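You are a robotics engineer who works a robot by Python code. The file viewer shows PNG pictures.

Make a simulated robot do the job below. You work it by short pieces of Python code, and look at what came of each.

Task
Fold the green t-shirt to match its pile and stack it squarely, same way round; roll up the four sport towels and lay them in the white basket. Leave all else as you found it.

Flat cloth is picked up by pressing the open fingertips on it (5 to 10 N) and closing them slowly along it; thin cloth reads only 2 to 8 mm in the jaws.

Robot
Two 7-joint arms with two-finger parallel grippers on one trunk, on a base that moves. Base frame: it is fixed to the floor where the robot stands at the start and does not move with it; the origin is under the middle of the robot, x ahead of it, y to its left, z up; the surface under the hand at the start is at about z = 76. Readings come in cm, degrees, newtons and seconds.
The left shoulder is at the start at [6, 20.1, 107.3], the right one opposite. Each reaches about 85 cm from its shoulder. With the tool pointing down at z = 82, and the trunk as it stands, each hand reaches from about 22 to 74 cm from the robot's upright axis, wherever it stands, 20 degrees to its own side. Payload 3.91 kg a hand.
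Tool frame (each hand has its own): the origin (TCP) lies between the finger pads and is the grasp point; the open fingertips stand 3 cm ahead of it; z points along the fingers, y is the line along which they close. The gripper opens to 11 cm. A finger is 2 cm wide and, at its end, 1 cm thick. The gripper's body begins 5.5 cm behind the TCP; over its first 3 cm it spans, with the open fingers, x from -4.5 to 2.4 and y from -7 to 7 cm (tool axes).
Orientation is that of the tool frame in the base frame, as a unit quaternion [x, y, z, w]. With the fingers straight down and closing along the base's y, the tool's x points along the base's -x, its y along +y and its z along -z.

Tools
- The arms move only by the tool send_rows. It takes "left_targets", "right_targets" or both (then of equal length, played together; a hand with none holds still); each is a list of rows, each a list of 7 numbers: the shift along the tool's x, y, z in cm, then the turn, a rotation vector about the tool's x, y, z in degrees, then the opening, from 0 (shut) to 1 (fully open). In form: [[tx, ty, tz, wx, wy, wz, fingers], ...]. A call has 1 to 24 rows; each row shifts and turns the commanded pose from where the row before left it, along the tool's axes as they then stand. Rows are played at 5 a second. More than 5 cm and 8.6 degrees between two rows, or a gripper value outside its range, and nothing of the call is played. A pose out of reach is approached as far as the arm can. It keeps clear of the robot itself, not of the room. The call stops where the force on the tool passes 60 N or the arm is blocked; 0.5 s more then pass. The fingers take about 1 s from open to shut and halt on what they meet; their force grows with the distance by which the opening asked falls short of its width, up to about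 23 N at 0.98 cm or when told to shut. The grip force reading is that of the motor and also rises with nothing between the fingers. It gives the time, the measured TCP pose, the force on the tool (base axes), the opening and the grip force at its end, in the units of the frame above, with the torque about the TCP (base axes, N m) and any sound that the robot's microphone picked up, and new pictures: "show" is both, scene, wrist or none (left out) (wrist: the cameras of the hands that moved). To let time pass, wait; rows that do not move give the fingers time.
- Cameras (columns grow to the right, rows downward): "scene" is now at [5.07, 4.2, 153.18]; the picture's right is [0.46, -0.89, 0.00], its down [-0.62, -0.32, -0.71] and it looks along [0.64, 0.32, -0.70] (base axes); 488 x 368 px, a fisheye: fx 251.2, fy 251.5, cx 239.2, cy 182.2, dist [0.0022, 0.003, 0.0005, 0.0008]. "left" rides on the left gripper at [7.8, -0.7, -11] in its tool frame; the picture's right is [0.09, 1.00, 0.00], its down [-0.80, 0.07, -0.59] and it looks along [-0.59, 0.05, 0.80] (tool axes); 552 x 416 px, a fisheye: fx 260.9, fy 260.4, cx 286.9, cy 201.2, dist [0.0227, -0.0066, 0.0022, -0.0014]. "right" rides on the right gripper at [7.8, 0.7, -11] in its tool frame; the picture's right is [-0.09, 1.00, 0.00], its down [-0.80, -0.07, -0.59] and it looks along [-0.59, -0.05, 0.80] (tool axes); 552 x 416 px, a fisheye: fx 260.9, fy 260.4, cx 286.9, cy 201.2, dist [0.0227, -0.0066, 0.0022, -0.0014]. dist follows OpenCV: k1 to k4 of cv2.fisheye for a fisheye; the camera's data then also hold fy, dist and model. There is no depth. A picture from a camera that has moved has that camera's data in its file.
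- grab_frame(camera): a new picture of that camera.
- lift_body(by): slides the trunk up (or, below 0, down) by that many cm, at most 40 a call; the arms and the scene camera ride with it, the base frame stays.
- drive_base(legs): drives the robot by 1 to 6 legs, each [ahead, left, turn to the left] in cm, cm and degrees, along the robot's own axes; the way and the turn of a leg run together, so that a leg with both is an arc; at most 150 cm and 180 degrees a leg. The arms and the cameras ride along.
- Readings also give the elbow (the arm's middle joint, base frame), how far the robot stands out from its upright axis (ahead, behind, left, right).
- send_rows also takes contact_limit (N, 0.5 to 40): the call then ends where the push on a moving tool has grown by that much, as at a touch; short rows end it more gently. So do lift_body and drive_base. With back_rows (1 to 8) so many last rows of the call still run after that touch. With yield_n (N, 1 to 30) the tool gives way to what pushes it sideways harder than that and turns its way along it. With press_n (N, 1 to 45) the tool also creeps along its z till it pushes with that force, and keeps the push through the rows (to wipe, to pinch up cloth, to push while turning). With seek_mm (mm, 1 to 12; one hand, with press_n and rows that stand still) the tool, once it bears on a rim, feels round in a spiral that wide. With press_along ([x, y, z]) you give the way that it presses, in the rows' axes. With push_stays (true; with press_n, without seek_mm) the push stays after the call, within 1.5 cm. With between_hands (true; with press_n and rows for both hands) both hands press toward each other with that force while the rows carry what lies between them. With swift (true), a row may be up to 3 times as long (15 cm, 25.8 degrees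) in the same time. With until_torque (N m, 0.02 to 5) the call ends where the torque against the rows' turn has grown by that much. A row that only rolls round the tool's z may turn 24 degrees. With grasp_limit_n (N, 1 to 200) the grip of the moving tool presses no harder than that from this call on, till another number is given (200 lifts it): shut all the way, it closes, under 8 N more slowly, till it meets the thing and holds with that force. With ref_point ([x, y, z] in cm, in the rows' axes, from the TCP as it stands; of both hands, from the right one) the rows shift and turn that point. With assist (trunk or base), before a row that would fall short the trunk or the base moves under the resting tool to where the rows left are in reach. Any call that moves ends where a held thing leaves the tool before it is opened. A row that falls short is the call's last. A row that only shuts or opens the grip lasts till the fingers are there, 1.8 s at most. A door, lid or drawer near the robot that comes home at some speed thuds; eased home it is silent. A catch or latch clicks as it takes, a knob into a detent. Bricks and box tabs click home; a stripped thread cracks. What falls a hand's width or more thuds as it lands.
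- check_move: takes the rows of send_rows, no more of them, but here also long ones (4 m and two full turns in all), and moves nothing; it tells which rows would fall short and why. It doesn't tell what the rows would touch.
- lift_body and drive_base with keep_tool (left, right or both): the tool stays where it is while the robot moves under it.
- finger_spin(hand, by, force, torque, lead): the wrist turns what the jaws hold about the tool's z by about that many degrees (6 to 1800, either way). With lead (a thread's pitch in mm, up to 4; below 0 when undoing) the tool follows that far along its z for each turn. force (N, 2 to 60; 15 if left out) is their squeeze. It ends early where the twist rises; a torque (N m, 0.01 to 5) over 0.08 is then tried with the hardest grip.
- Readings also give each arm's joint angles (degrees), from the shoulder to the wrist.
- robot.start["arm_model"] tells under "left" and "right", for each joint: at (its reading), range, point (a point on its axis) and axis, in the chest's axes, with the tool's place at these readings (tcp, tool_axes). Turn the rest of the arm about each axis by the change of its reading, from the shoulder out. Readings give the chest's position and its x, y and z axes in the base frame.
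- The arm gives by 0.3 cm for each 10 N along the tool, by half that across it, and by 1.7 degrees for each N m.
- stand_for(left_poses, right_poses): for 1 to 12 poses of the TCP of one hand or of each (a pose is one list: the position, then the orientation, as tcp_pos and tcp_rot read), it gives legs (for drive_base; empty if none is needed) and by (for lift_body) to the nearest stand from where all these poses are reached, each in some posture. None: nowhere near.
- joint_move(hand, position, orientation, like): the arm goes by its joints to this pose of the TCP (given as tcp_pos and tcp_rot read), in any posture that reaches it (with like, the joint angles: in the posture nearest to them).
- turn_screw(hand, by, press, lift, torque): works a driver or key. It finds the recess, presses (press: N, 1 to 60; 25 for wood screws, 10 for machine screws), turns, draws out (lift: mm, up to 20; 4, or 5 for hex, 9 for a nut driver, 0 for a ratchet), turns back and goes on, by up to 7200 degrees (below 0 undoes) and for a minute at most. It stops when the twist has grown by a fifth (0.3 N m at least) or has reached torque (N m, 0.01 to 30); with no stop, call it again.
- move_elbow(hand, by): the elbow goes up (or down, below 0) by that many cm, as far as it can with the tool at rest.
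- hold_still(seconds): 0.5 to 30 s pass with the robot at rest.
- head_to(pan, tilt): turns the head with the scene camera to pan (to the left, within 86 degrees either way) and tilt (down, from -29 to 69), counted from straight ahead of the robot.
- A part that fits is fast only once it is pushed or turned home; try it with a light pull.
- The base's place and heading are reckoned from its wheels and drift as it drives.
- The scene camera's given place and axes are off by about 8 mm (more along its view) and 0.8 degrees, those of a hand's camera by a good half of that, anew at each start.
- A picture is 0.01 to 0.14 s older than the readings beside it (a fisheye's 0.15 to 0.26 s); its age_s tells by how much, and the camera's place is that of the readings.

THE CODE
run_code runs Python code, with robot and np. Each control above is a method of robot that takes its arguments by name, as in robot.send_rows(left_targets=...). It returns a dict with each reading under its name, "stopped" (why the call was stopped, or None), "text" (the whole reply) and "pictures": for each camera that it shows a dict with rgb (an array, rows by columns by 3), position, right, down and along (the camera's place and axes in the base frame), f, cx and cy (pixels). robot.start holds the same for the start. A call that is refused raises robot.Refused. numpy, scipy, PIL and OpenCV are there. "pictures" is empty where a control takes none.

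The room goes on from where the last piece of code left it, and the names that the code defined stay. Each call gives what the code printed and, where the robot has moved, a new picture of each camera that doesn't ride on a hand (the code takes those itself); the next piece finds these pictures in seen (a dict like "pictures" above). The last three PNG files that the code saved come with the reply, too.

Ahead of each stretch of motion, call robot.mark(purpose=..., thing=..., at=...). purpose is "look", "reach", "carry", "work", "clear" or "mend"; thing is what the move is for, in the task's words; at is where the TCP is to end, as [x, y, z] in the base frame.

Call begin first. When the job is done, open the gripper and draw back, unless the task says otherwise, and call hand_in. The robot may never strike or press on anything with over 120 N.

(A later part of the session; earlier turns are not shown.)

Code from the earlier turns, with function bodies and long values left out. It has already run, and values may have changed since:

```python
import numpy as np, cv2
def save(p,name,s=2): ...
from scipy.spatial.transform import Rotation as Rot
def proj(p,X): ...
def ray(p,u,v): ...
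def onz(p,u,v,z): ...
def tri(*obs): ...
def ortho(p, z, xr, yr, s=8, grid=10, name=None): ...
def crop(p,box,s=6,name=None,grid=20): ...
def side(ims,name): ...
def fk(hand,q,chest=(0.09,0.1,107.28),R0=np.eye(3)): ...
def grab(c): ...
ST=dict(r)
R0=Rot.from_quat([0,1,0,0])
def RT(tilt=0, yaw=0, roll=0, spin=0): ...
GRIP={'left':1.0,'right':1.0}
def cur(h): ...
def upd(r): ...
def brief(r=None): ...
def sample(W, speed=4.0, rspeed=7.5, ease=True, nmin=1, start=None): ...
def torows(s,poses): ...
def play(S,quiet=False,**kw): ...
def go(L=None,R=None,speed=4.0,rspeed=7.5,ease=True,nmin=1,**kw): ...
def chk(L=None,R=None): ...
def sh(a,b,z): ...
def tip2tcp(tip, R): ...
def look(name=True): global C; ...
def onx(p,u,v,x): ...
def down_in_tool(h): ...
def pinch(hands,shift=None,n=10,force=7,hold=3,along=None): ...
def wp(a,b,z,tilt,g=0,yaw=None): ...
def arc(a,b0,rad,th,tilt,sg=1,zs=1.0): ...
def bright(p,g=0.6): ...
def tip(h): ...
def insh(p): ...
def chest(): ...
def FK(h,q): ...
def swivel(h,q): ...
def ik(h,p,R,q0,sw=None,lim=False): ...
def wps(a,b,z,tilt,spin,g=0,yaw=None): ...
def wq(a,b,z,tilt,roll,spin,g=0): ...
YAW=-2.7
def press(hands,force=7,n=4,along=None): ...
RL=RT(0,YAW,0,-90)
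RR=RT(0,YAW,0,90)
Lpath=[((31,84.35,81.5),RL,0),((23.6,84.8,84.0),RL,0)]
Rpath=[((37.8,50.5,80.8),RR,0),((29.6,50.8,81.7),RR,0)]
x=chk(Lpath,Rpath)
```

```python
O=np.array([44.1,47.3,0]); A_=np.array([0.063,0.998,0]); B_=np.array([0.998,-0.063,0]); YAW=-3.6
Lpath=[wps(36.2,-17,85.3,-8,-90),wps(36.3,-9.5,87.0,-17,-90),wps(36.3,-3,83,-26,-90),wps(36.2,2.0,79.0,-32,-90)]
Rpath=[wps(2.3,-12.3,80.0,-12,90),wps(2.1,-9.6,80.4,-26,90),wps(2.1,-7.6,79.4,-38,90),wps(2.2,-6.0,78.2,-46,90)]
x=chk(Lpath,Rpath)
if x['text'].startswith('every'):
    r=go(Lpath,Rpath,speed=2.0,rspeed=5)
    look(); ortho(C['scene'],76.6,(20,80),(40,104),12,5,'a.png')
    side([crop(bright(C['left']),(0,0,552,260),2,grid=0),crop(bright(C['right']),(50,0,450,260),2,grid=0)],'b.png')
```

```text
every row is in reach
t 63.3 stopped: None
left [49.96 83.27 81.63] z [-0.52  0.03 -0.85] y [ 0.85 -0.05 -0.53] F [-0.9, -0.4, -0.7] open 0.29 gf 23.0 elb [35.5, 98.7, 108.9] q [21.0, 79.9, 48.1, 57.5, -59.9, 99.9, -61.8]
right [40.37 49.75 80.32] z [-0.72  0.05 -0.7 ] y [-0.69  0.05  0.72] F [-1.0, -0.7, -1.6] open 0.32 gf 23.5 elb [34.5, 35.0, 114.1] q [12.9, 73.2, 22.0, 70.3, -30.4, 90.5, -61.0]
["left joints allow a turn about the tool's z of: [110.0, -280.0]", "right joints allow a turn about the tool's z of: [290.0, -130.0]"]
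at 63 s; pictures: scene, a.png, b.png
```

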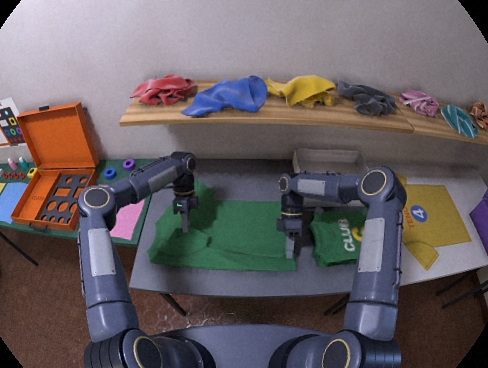

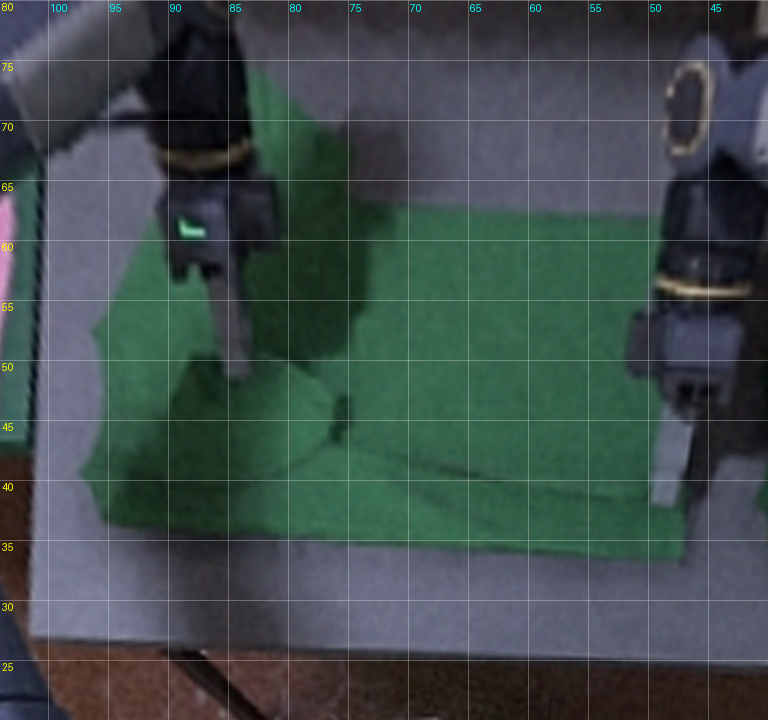

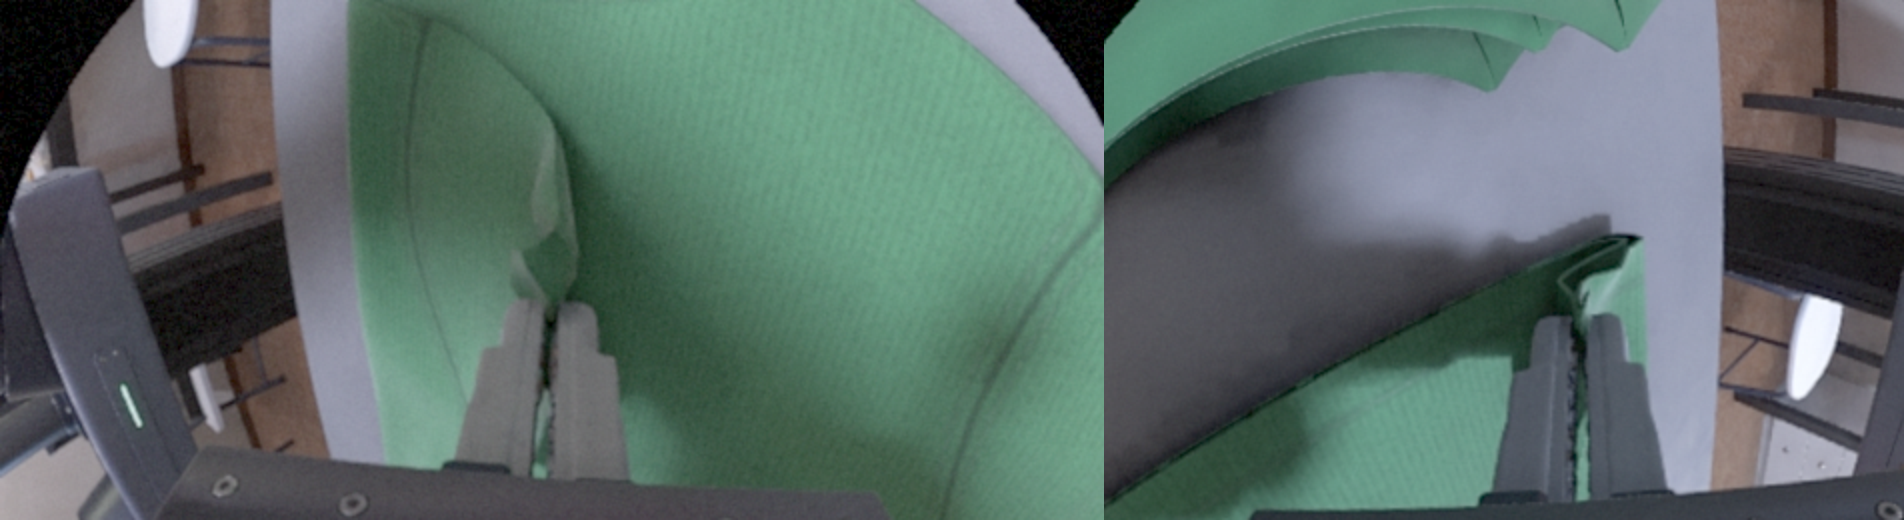

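```python
Lpath=[wps(36.2,3.6,78.4,-32,-90)]; Rpath=[wps(2.2,-4.7,78.1,-46,90)]
S=sample({'left':Lpath,'right':Rpath},1.0,5)
for h in S: S[h]+=[(S[h][-1][0],S[h][-1][1],.16)]
st={h:S[h][-1] for h in S}
S2_=sample({'left':[wps(36.2,7.5,78.3,-30,-90,.16),wps(36.2,12,80.5,-18,-90,.2)],'right':[wps(2.2,-0.8,78.1,-44,90,.16),wps(2.2,5,80.5,-28,90,.2)]},2.2,6,start=st)
for h in S: S[h]+=S2_[h]
r=play(S)
look(); ortho(C['scene'],76.6,(20,80),(40,104),12,5,'a.png')
side([crop(bright(C['left']),(0,0,552,260),2,grid=0),crop(bright(C['right']),(100,0,552,260),2,grid=0)],'b.png')
```

```text
t 66.3 stopped: None
left [59.4  82.6  83.33] z [-0.31  0.02 -0.95] y [ 0.95 -0.06 -0.31] F [-0.4, 0.2, -0.4] open 2.08 gf 0.0 elb [37.0, 93.5, 109.3] q [11.9, 82.0, 46.3, 37.3, -63.0, 95.6, -72.1]
right [50.65 49.16 83.03] z [-0.47  0.03 -0.88] y [-0.88  0.05  0.47] F [-0.4, -0.6, -0.9] open 2.21 gf 0.1 elb [34.8, 36.9, 115.5] q [8.7, 71.7, 23.1, 57.0, -35.7, 88.0, -65.2]
["left joints allow a turn about the tool's z of: [100.0, -250.0]", "right joints allow a turn about the tool's z of: [270.0, -110.0]"]
at 66 s; pictures: scene, a.png
```

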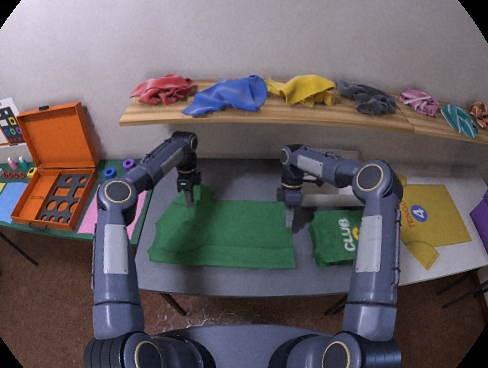

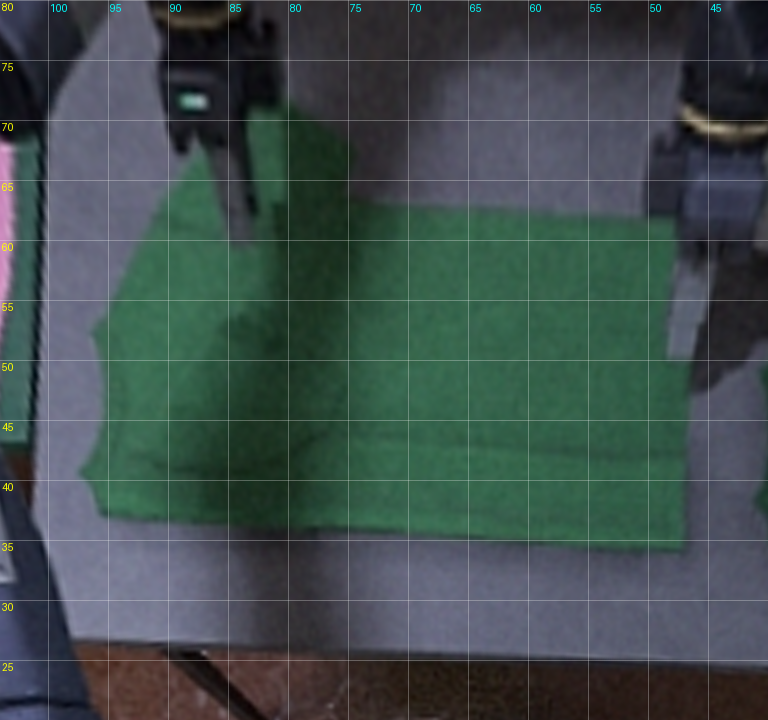

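```python
side([ortho(C['left'],76.2,(48,80),(68,100),18,2),ortho(C['right'],76.2,(36,68),(36,62),18,2)],'b.png')
print(swivel('left',np.array(ST['left_joint angles'])),swivel('right',np.array(ST['right_joint angles'])))
```

```text
65.94357000364911 42.267027624307254
at 66 s; pictures: b.png
```

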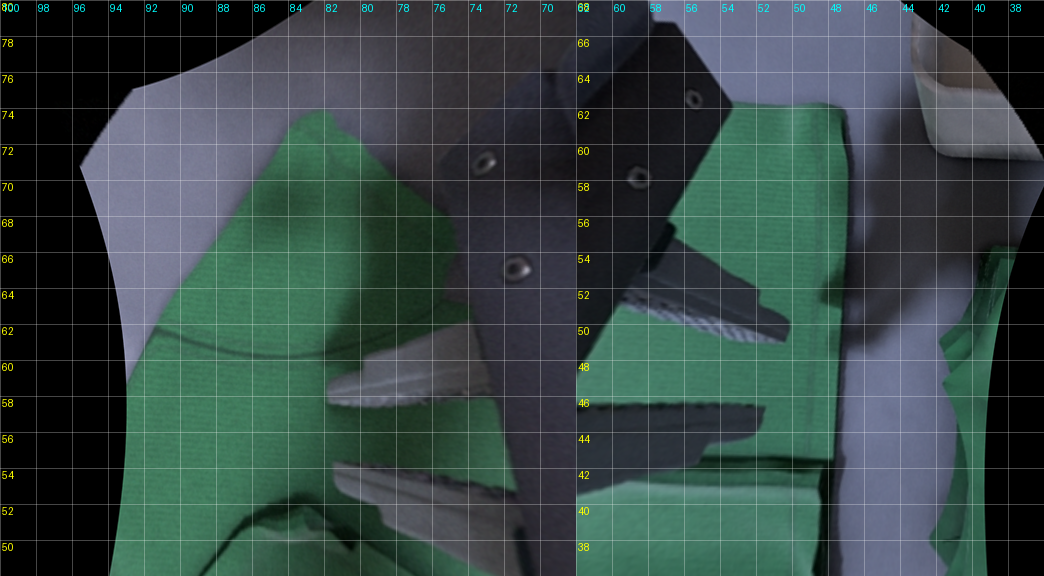

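```python
robot.mark(purpose="reach",thing="green t-shirt, far sleeve and far hem corner",at=[70.1,81,79.2])
RL=RT(0,YAW,0,-90); RR=RT(0,YAW,0,90)
r=go([((64.8,81.1,81.0),RL,.33)],[((54.8,49.0,81.0),RR,.33)],speed=3,quiet=True)
r=upd(robot.drive_base(legs=[[5,0,0]])); brief(); print(ST['robot x, y, heading'])
look(); side([ortho(C['left'],76.2,(56,80),(70,96),18,2),ortho(C['right'],76.2,(46,70),(36,62),18,2)],'b.png')
```

```text
t 69.4 stopped: None
left [69.82 80.99 80.99] z [-0.  0. -1.] y [ 1.   -0.06 -0.  ] F [0.3, 0.2, 0.2] open 3.49 gf 0.0 elb [42.0, 93.8, 108.9] q [12.7, 82.2, 46.4, 41.3, -69.6, 76.7, -68.7]
right [59.82 48.89 81.01] z [-0.  0. -1.] y [-1.    0.06  0.  ] F [0.1, 0.3, 0.2] open 3.71 gf 0.0 elb [37.9, 35.5, 119.8] q [8.8, 63.3, 19.3, 74.8, -47.9, 54.5, -54.9]
[2.73, 65.77, -1.4]
at 69 s; pictures: scene, b.png
```

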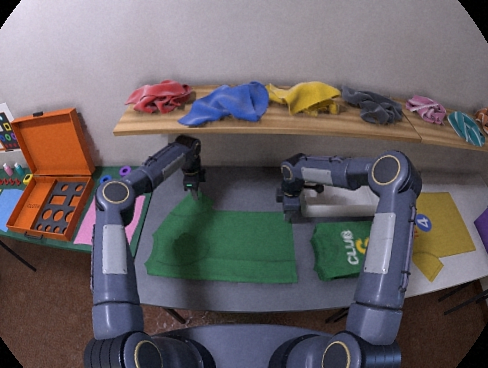

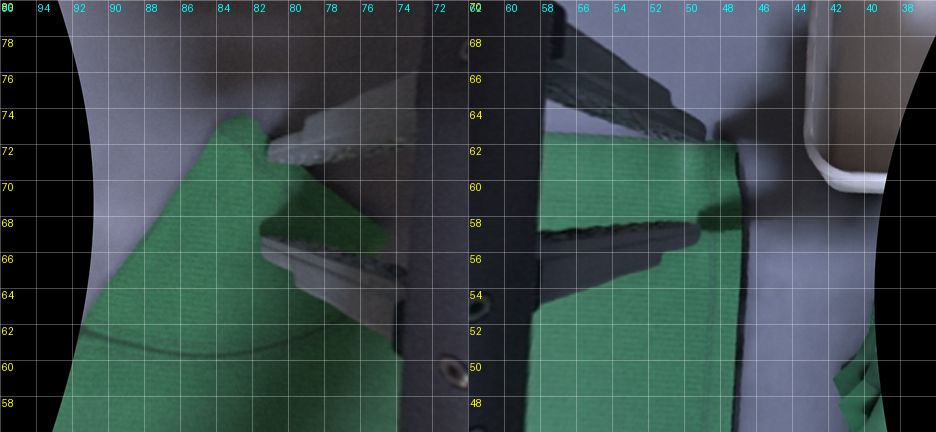

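```python
r=go([((69.9,81.1,79.7),RL,.33)],[((60.0,48.9,79.7),RR,.33)],speed=2.5,quiet=True)
press(['left','right'],n=3)
r=pinch(['left','right'],{'left':-1.4,'right':1.4},n=8)
look(); side([crop(bright(C['left']),(130,30,430,260),3,grid=0),crop(bright(C['right']),(130,30,430,260),3,grid=0)],'b.png')
ortho(C['scene'],76.6,(20,80),(40,104),12,5,'a.png')
Lpath=[wps(35.4,17.5,81.8,20,-90),wps(35.5,9.6,86.4,30,-90),wps(35.5,3.5,83.3,32,-90),wps(35.4,-1.6,79.2,32,-90)]
Rpath=[wps(0.7,12.4,78.8,14,90),wps(0.6,9.8,79.9,28,90),wps(0.6,7.7,79.3,38,90),wps(0.7,6.1,78.2,44,90)]
print(insh(np.array(ST['left_tcp_pos'])),insh(np.array(ST['right_tcp_pos'])))
chk(Lpath,Rpath);
```

```text
t 74.2 stopped: None
left [68.56 81.16 79.23] z [ 0.01 -0.   -1.  ] y [ 1.   -0.06  0.01] F [1.7, 0.3, 7.5] open 0.22 gf 22.5 elb [41.6, 95.1, 108.7] q [15.0, 81.7, 45.0, 46.8, -70.0, 72.9, -66.0]
right [58.7  49.03 79.13] z [ 0.01  0.   -1.  ] y [-1.    0.06 -0.01] F [2.1, -0.5, 7.3] open 0.64 gf 2.6 elb [38.1, 35.6, 119.4] q [8.9, 64.1, 17.8, 77.4, -49.1, 50.7, -52.8]
["left joints allow a turn about the tool's z of: [100.0, -250.0]", "right joints allow a turn about the tool's z of: [290.0, -130.0]"]
[35.33 22.28 79.23] [ 2.65 14.46 79.13]
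every row is in reach
at 74 s; pictures: scene, b.png, a.png
```

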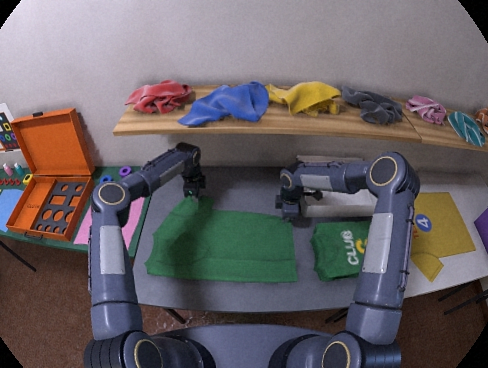

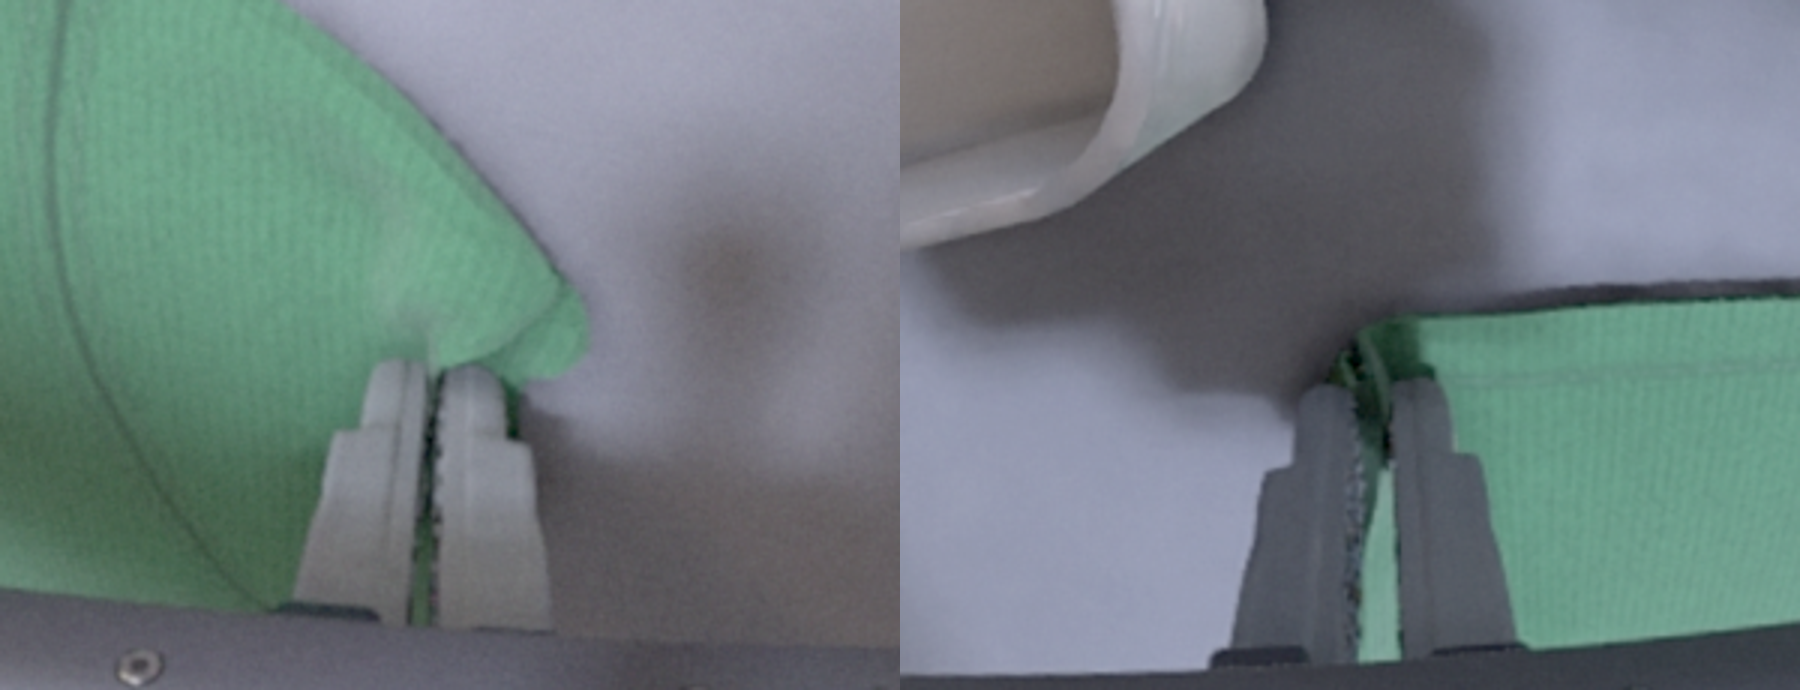

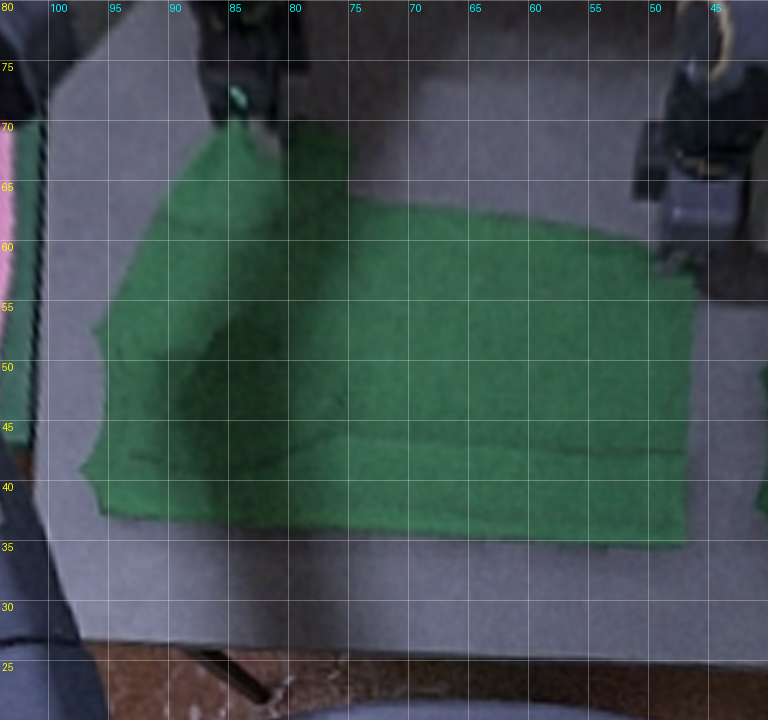

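```python
robot.mark(purpose="work",thing="green t-shirt, fold the far side in",at=[43.2,82.8,81.7])
Rpath=[wps(2.5,12.6,78.8,14,90),wps(2.3,10.0,79.9,28,90),wps(2.3,7.9,79.3,38,90),wps(2.4,6.5,78.2,44,90)]
Lpath=[wps(35.4,17.5,81.8,20,-90),wps(35.5,9.6,86.4,30,-90),wps(35.5,3.5,83.3,32,-90),wps(35.4,-0.9,79.4,32,-90)]
x=chk(Lpath,Rpath)
if x['text'].startswith('every'):
    r=go(Lpath,Rpath,speed=2.0,rspeed=5)
    look(); ortho(C['scene'],76.6,(20,80),(40,104),12,5,'a.png')
    side([crop(bright(C['left']),(0,0,552,260),2,grid=0),crop(bright(C['right']),(50,0,450,260),2,grid=0)],'b.png')
```

```text
every row is in reach
t 78.2 stopped: None
left [43.69 82.85 81.74] z [ 0.52 -0.03 -0.85] y [ 0.85 -0.06  0.52] F [1.0, 0.6, 1.1] open 0.22 gf 22.8 elb [32.1, 108.2, 118.3] q [37.9, 57.3, 39.1, 134.8, -139.1, 56.2, 17.8]
right [48.46 49.42 80.09] z [ 0.69 -0.04 -0.72] y [-0.72  0.05 -0.69] F [0.0, 1.6, 0.8] open 0.38 gf 22.8 elb [36.8, 36.5, 122.8] q [5.5, 58.5, 7.1, 127.3, -157.1, 55.6, 58.3]
["left joints allow a turn about the tool's z of: [240.0, -210.0]", "right joints allow a turn about the tool's z of: [190.0, -250.0]"]
at 81 s; pictures: scene, a.png, b.png
```

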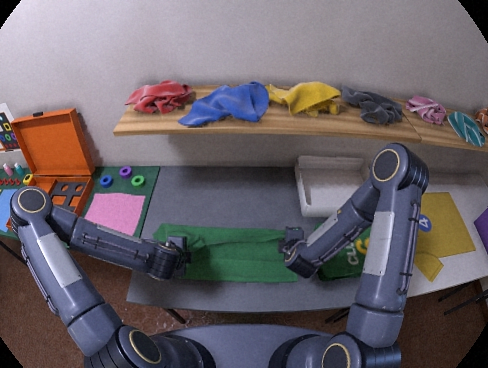

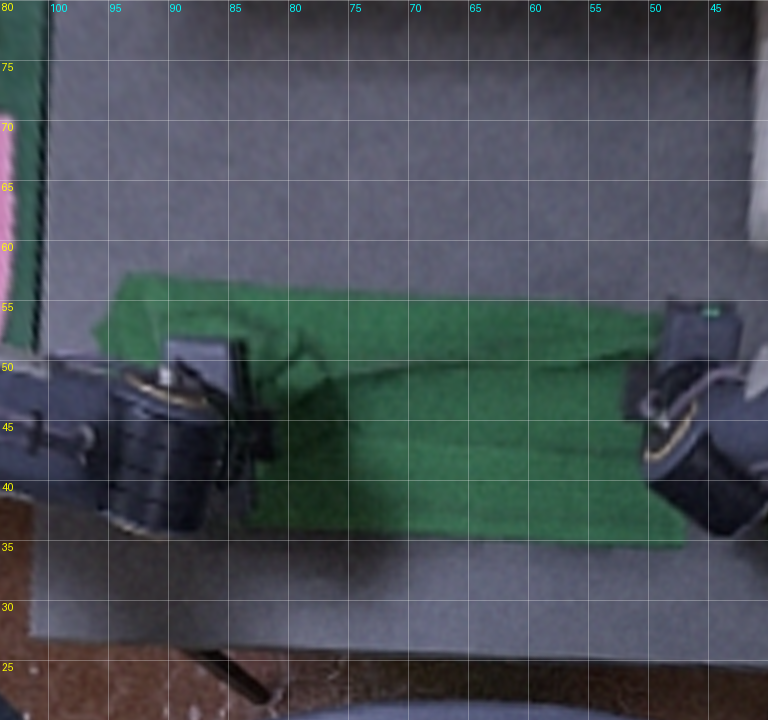

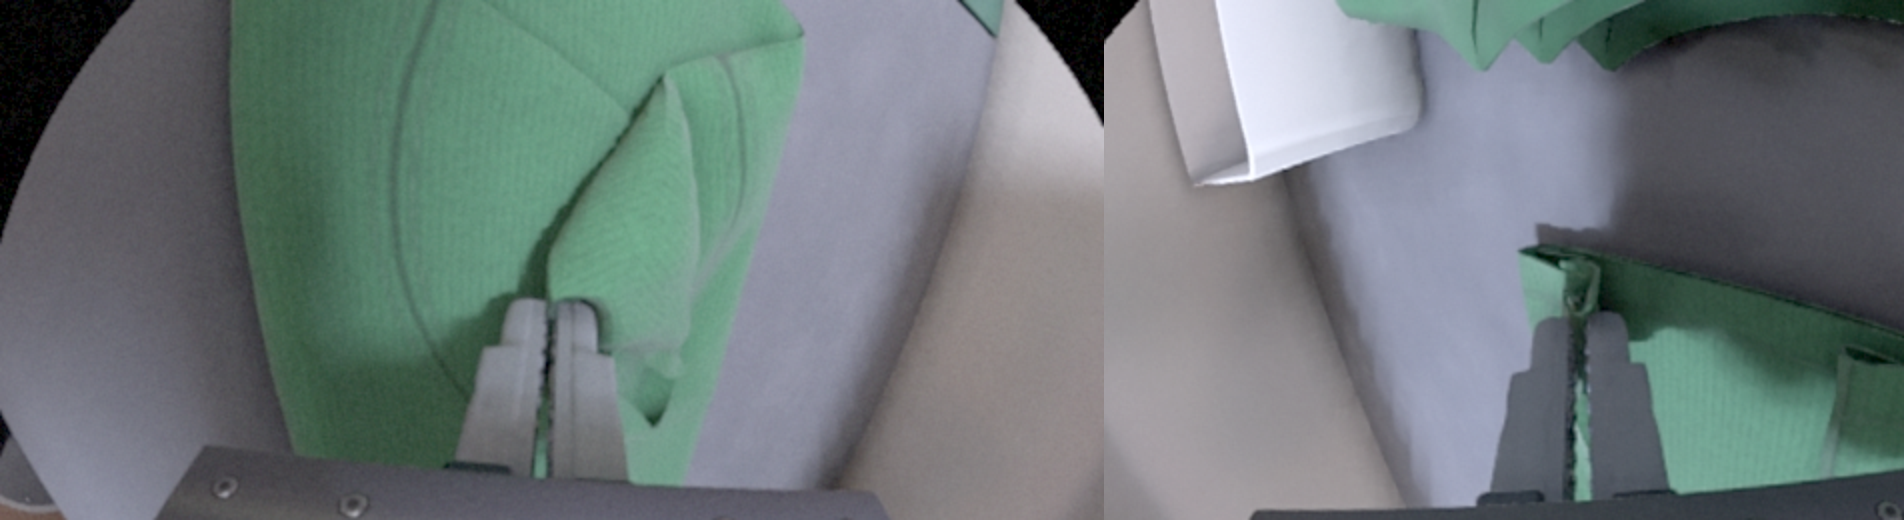

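```python
S=sample({'left':[wps(35.4,-2.6,78.9,30,-90)],'right':[wps(2.4,6.2,78.1,43,90)]},1.0,5)
for h in S: S[h]+=[(S[h][-1][0],S[h][-1][1],.16)]
st={h:S[h][-1] for h in S}
S2_=sample({'left':[wps(35.4,-6,78.6,26,-90,.16),wps(35.4,-8,82,15,-90,.2)],'right':[wps(2.4,2.4,78.0,38,90,.16),wps(2.4,-0.5,81.5,24,90,.2)]},2.2,6,start=st)
for h in S: S[h]+=S2_[h]
x=chk(S['left'],S['right'])
if x['text'].startswith('every'):
    r=play(S)
    look(); ortho(C['scene'],76.6,(20,80),(40,104),12,5,'a.png')
    side([crop(bright(C['left']),(0,0,552,260),2,grid=0),crop(bright(C['right']),(50,0,450,260),2,grid=0)],'b.png')
```

```text
every row is in reach
t 91.9 stopped: None
left [37.57 83.16 84.86] z [ 0.25 -0.02 -0.97] y [ 0.96 -0.06  0.26] F [0.6, 0.4, 0.1] open 2.18 gf 0.0 elb [28.7, 106.2, 125.8] q [34.3, 43.1, 41.8, 138.3, -104.8, 46.0, 1.9]
right [42.6  49.82 84.23] z [ 0.41 -0.03 -0.91] y [-0.91  0.06 -0.41] F [0.1, 0.8, 0.7] open 2.18 gf 0.0 elb [30.4, 39.1, 131.9] q [-7.0, 41.5, 0.9, 132.1, -124.3, 28.3, 38.4]
["left joints allow a turn about the tool's z of: [240.0, -180.0]", "right joints allow a turn about the tool's z of: [200.0, -260.0]"]
at 92 s; pictures: scene, a.png, b.png
```

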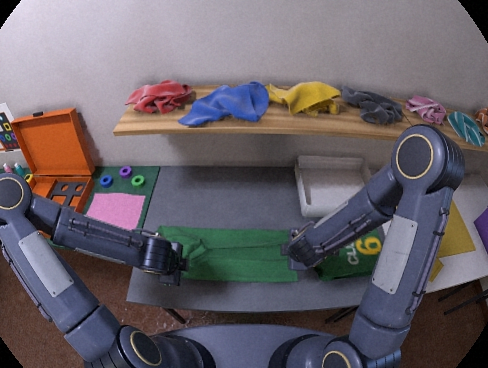

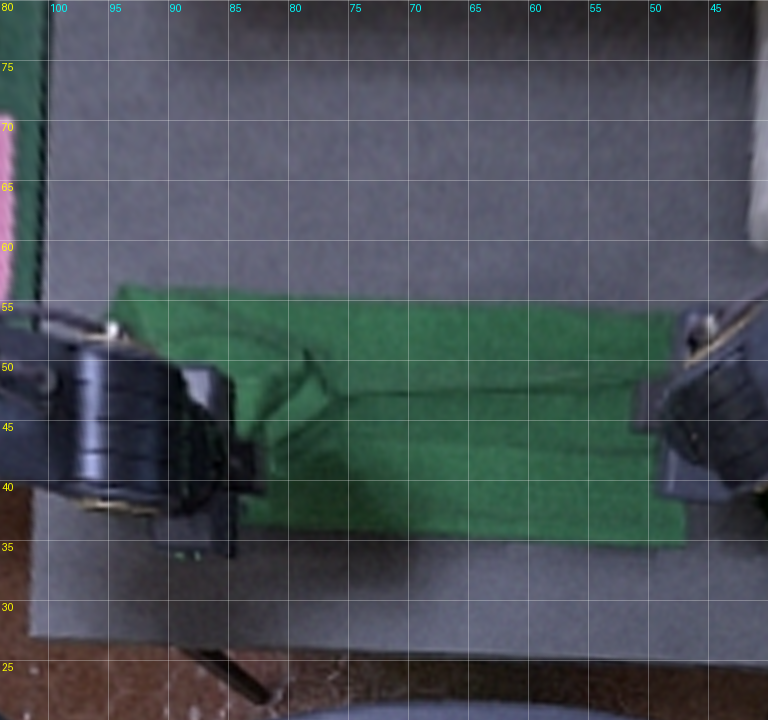

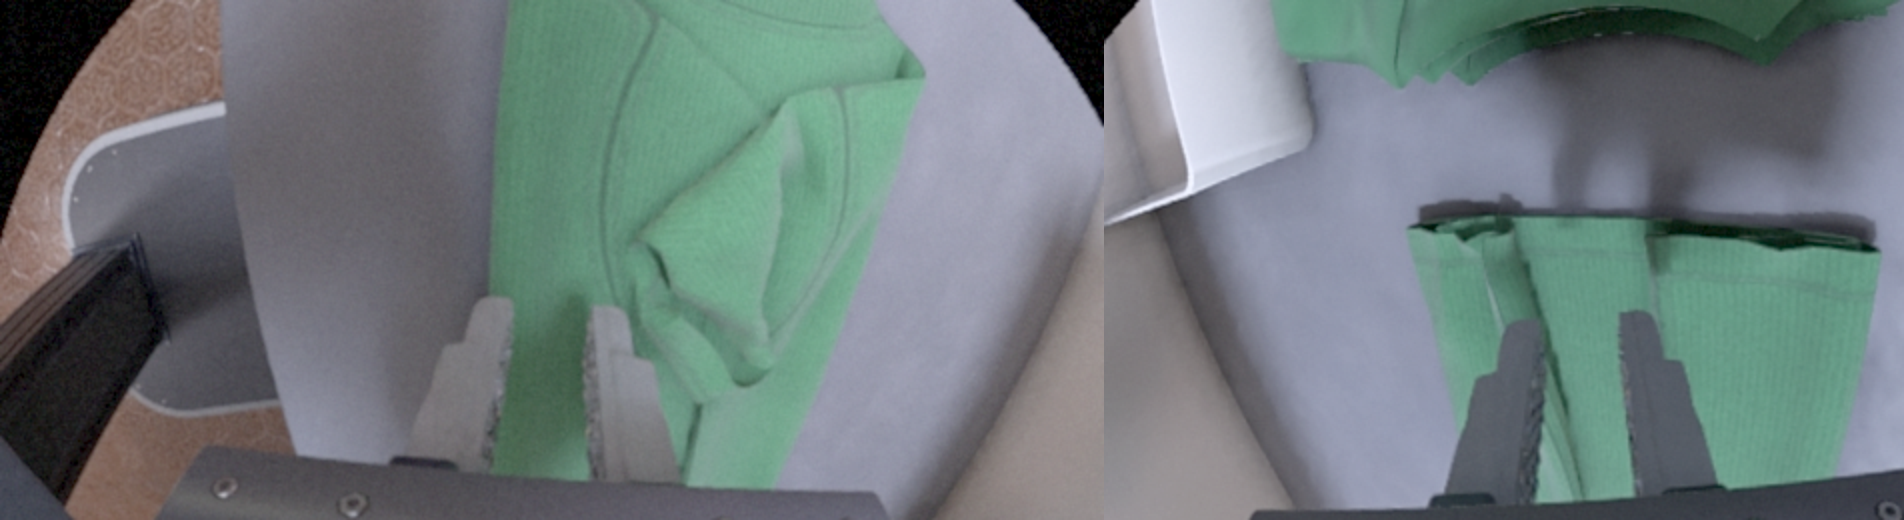

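```python
def RF(roll=0,tilt=0,spin=0,yaw=None):
    return Rot.from_euler('z',YAW if yaw is None else yaw,degrees=True)*Rot.from_euler('x',roll,degrees=True)*Rot.from_euler('y',-tilt,degrees=True)*Rot.from_euler('z',spin,degrees=True)*R0
def wf(a,b,z,roll,tilt,spin,g=0):
    R=RF(roll,tilt,spin); return (sh(a,b,z)-3*R.apply([0,0,1]),R,g)
Lp=[wf(42,2,83,0,8,-135,.33),wf(46.8,7.8,80,0,0,-180,.33),wf(46.8,7.8,76.3,0,0,-180,.33),wf(36,7.8,87,10,10,-180),wf(25,7.8,96.5,20,14,-180),wf(14,7.8,88,32,12,-180),wf(4.5,7.8,78.5,42,0,-180)]
Rp=[wf(22,-6,84,0,10,45,.33),wf(46.8,-8,80,0,0,0,.33),wf(46.8,-8,76.3,0,0,0,.33),wf(36,-8,87,10,6,0),wf(25,-8,96.5,20,8,0),wf(14,-8,88,32,8,0),wf(4.5,-8,78.5,42,0,0)]
chk(Lp,Rp)
def segd(p1,q1,p2,q2):
    t=np.linspace(0,1,25); a=p1+np.outer(t,q1-p1); b=p2+np.outer(t,q2-p2)
    return np.linalg.norm(a[:,None]-b[None],axis=-1).min()
ql=np.array(ST['left_joint angles']); qr=np.array(ST['right_joint angles'])
for l,r_ in zip(Lp,Rp):
    ql,e1=ik('left',l[0],l[1],ql,55); qr,e2=ik('right',r_[0],r_[1],qr,40)
    a=FK('left',ql); b=FK('right',qr)
    print(ql.round(0),round(e1,1),qr.round(0),round(e2,1),'Lfore-Rhand',round(segd(a[2][3],a[2][5],b[2][5],b[0]),1))
```

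```text
left hand would fall short: row 7 (row 7: joint 4 at its end (1 is at the shoulder); short by 1.4 cm and 2.0 degrees; no clear posture reaches the last pose from here; it does with the base 0.0 cm ahead and -10.0 to the left; it does with the tool turned by [-30.0, 2.0, 0.0] degrees about the base axes; with assist the robot looks for a place from which the rows are in reach)
[ 44.  49.  50. 112. -79.  54. -85.] 0.0 [-17.  56.  30. 112. -72.  50.  56.] 0.0 Lfore-Rhand 21.7
[  39.   57.   43.   89.  -68.   62. -150.] 0.0 [-44.  88.  27.  54. -45.  65.  81.] 0.0 Lfore-Rhand 10.1
[  39.   61.   41.   88.  -71.   59. -149.] 0.0 [-44.  92.  26.  53. -46.  62.  81.] 0.0 Lfore-Rhand 10.7
[  23.   52.   47.  101.  -80.   68. -122.] 0.0 [-30.  62.  31.  95. -58.  47.  97.] 0.0 Lfore-Rhand 11.8
[   0.   53.   49.   92.  -76.   88. -114.] 0.0 [ -8.  36.  43. 117. -52.  40.  88.] 0.0 Lfore-Rhand 12.1
[ -20.   77.   40.   71.  -82.   97. -109.] 0.0 [ 21.  36.  36. 135. -72.  11.  82.] 0.0 Lfore-Rhand 13.3
[ -45.  114.   57.    0. -101.  110. -136.] 1.2 [ 46.  50.  26. 124.   2.  17. -27.] 0.0 Lfore-Rhand 10.9
at 92 s; pictures: scene
```

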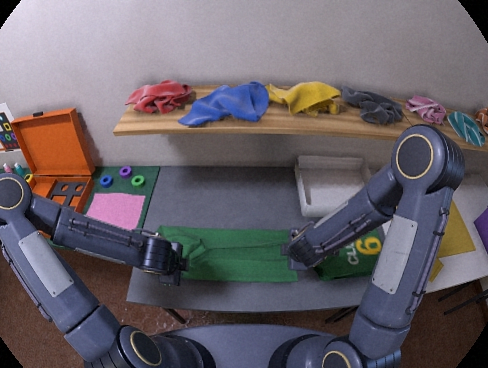

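```python
robot.mark(purpose="reach",thing="green t-shirt, both shoulders",at=[54.8,93.5,79.3])
Lp=[wf(41,2,83,0,6,-135,.33),wf(46.8,7.8,80,0,0,-180,.33)]
Rp=[wf(22,-6,84,0,10,45,.33),wf(46.8,-8,80,0,0,0,.33)]
S=sample({'left':Lp,'right':Rp},4.5,8)
x=chk(S['left'],S['right'])
if x['text'].startswith('every'):
    r=play(S)
    look(); ortho(C['scene'],76.6,(20,80),(40,104),12,5,'a.png')
    side([ortho(C['left'],76.5,(42,66),(82,104),22,2),ortho(C['right'],76.5,(28,52),(82,104),22,2)],'b.png')
```

```text
every row is in reach
t 95.0 stopped: None
left [54.88 93.61 83.1 ] z [ 0.01  0.   -1.  ] y [-0.06 -1.   -0.  ] F [0.2, 0.2, -0.1] open 3.46 gf 0.1 elb [31.4, 109.3, 117.3] q [41.0, 58.3, 47.1, 89.7, -70.8, 64.1, -148.8]
right [38.97 94.51 82.9 ] z [-0. -0. -1.] y [ 0.06  1.   -0.  ] F [0.0, 0.1, 0.2] open 3.55 gf 0.1 elb [31.3, 67.8, 118.1] q [-47.9, 85.6, 19.0, 55.4, -35.6, 62.2, 77.6]
["left joints allow a turn about the tool's z of: [20.0, -360.0]", "right joints allow a turn about the tool's z of: [120.0, -260.0]"]
at 95 s; pictures: scene, a.png, b.png
```

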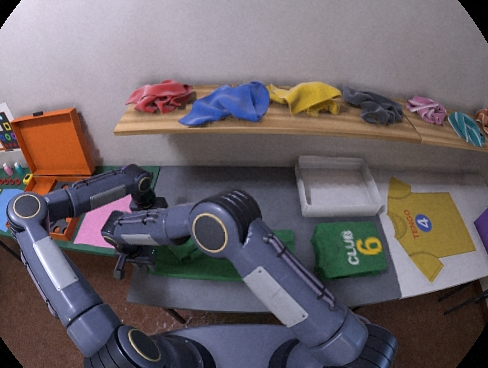

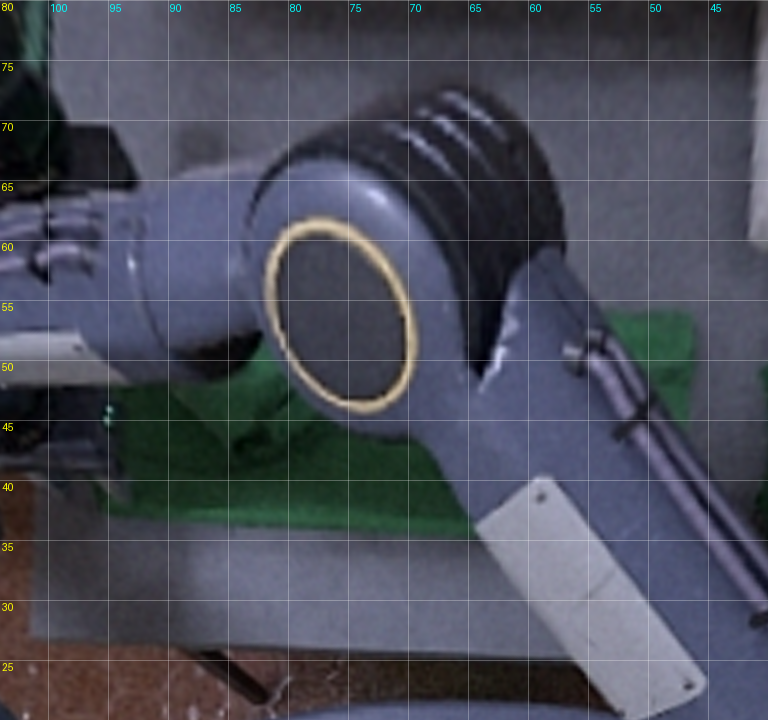

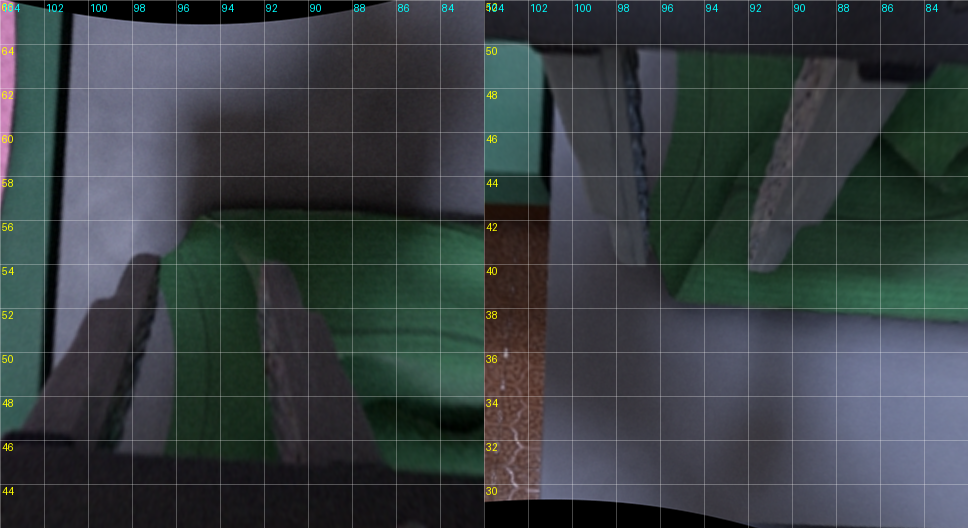

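```python
RL=RF(0,0,-180); RR=RF(0,0,0)
r=go([((54.7,93.6,79.9),RL,.33)],[((39.5,94.1,79.9),RR,.33)],speed=2.5,quiet=True)
press(['left','right'],n=3); brief()
r=pinch(['left','right'],{'left':1.4,'right':-1.4},n=8)
look(); side([crop(bright(C['left']),(130,30,430,260),3,grid=0),crop(bright(C['right']),(130,30,430,260),3,grid=0)],'b.png')
print(insh(np.array(ST['left_tcp_pos'])),insh(np.array(ST['right_tcp_pos'])))
```

```text
t 97.7 stopped: None
left [54.73 93.56 79.41] z [-0. -0. -1.] y [-0.06 -1.    0.  ] F [-0.1, -0.2, 5.2] open 3.46 gf 0.3 elb [32.3, 109.2, 115.2] q [40.8, 62.3, 44.1, 88.4, -73.1, 60.9, -148.4]
right [39.55 94.15 79.33] z [ 0. -0. -1.] y [ 0.07  1.   -0.  ] F [-0.8, 0.2, 4.6] open 3.55 gf 0.3 elb [31.69, 68.4, 116.0] q [-47.3, 89.4, 17.4, 54.0, -36.1, 59.2, 77.5]
["left joints allow a turn about the tool's z of: [20.0, -360.0]", "right joints allow a turn about the tool's z of: [120.0, -260.0]"]
t 100.1 stopped: None
left [54.62 92.2  79.4 ] z [ 0. -0. -1.] y [-0.06 -1.   -0.  ] F [0.0, 1.5, 6.9] open 0.0 gf 17.4 elb [32.8, 108.6, 115.3] q [39.2, 62.4, 43.6, 89.5, -73.8, 60.4, -145.8]
right [39.52 92.77 79.33] z [ 0.  0. -1.] y [0.07 1.   0.  ] F [-0.1, 1.7, 6.2] open 0.77 gf 5.6 elb [32.2, 67.4, 117.0] q [-46.0, 87.3, 16.8, 58.5, -36.3, 56.8, 78.1]
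["left joints allow a turn about the tool's z of: [20.0, -360.0]", "right joints allow a turn about the tool's z of: [130.0, -260.0]"]
[45.47  7.67 79.4 ] [45.09 -7.44 79.33]
at 100 s; pictures: scene, b.png
```

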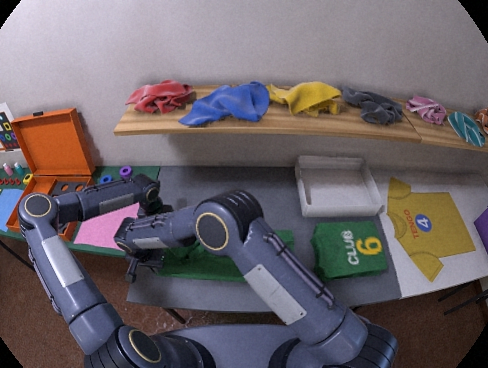

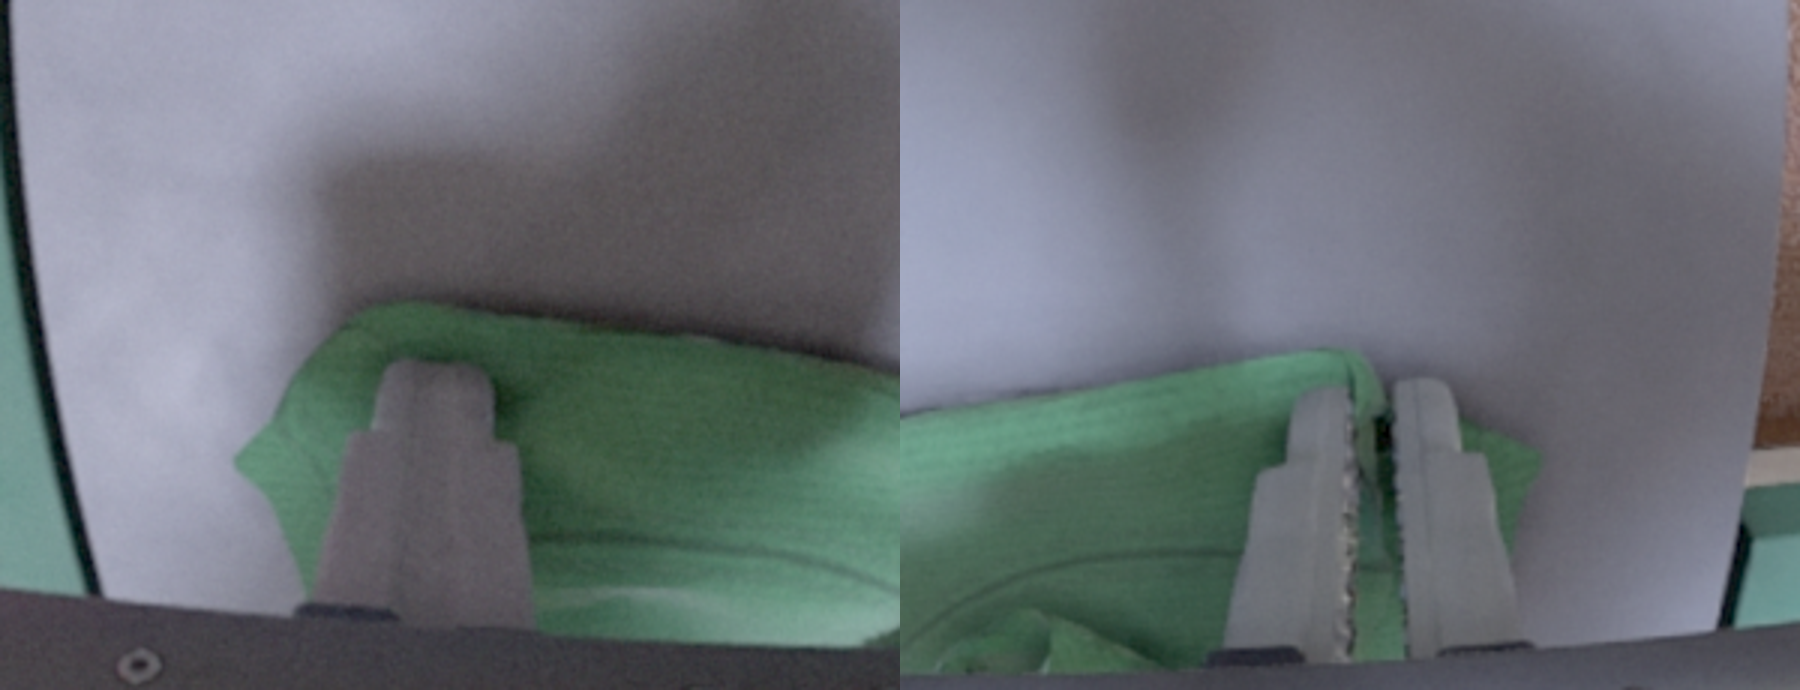

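```python
robot.mark(purpose="mend",thing="green t-shirt, far shoulder missed",at=[54.9,93.3,79.3])
RL2=RF(-4,0,-180)
S={'left':[(np.array([54.65,92.4,80.4]),RF(-1,0,-180),0.0),(np.array([54.8,93.2,80.6]),RF(-3,0,-180),.2),(np.array([54.9,93.5,80.5]),RL2,.35),(np.array([54.9,93.5,80.4]),RL2,.35),(np.array([54.9,93.5,80.2]),RL2,.35),(np.array([54.9,93.5,79.8]),RL2,.35)]}
play(S,quiet=True)
press(['left'],n=4,force=8); brief()
a=crop(bright(grab('left')),(130,30,430,260),3,grid=0)
r=pinch(['left'],{'left':0.3},n=8,force=8)
look(); side([a,crop(bright(C['left']),(130,30,430,260),3,grid=0)],'b.png')
```

```text
t 102.6 stopped: None
left [54.9  93.41 79.27] z [-0.01 -0.07 -1.  ] y [-0.06 -1.    0.07] F [-2.2, -0.1, 10.5] open 3.81 gf 0.0 elb [31.8, 109.9, 114.5] q [42.6, 63.1, 45.4, 87.1, -69.8, 60.0, -152.4]
right [39.52 92.76 79.34] z [ 0.  0. -1.] y [0.07 1.   0.  ] F [0.1, 1.8, 5.7] open 0.77 gf 5.3 elb [32.2, 67.4, 117.0] q [-46.0, 87.3, 16.8, 58.5, -36.3, 56.8, 78.1]
["left joints allow a turn about the tool's z of: [20.0, -360.0]"]
t 111.4 stopped: None
left [54.91 93.19 79.38] z [-0.01 -0.08 -1.  ] y [-0.06 -1.    0.08] F [-1.2, 1.1, 8.0] open 0.29 gf 6.2 elb [31.9, 109.8, 114.6] q [42.2, 63.0, 45.3, 87.1, -69.5, 60.0, -152.3]
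right [39.52 92.77 79.33] z [ 0.  0. -1.] y [0.07 1.   0.  ] F [-0.1, 1.7, 6.1] open 0.77 gf 5.4 elb [32.2, 67.4, 116.9] q [-46.0, 87.3, 16.8, 58.4, -36.3, 56.8, 78.1]
["left joints allow a turn about the tool's z of: [20.0, -360.0]"]
at 111 s; pictures: scene, b.png
```

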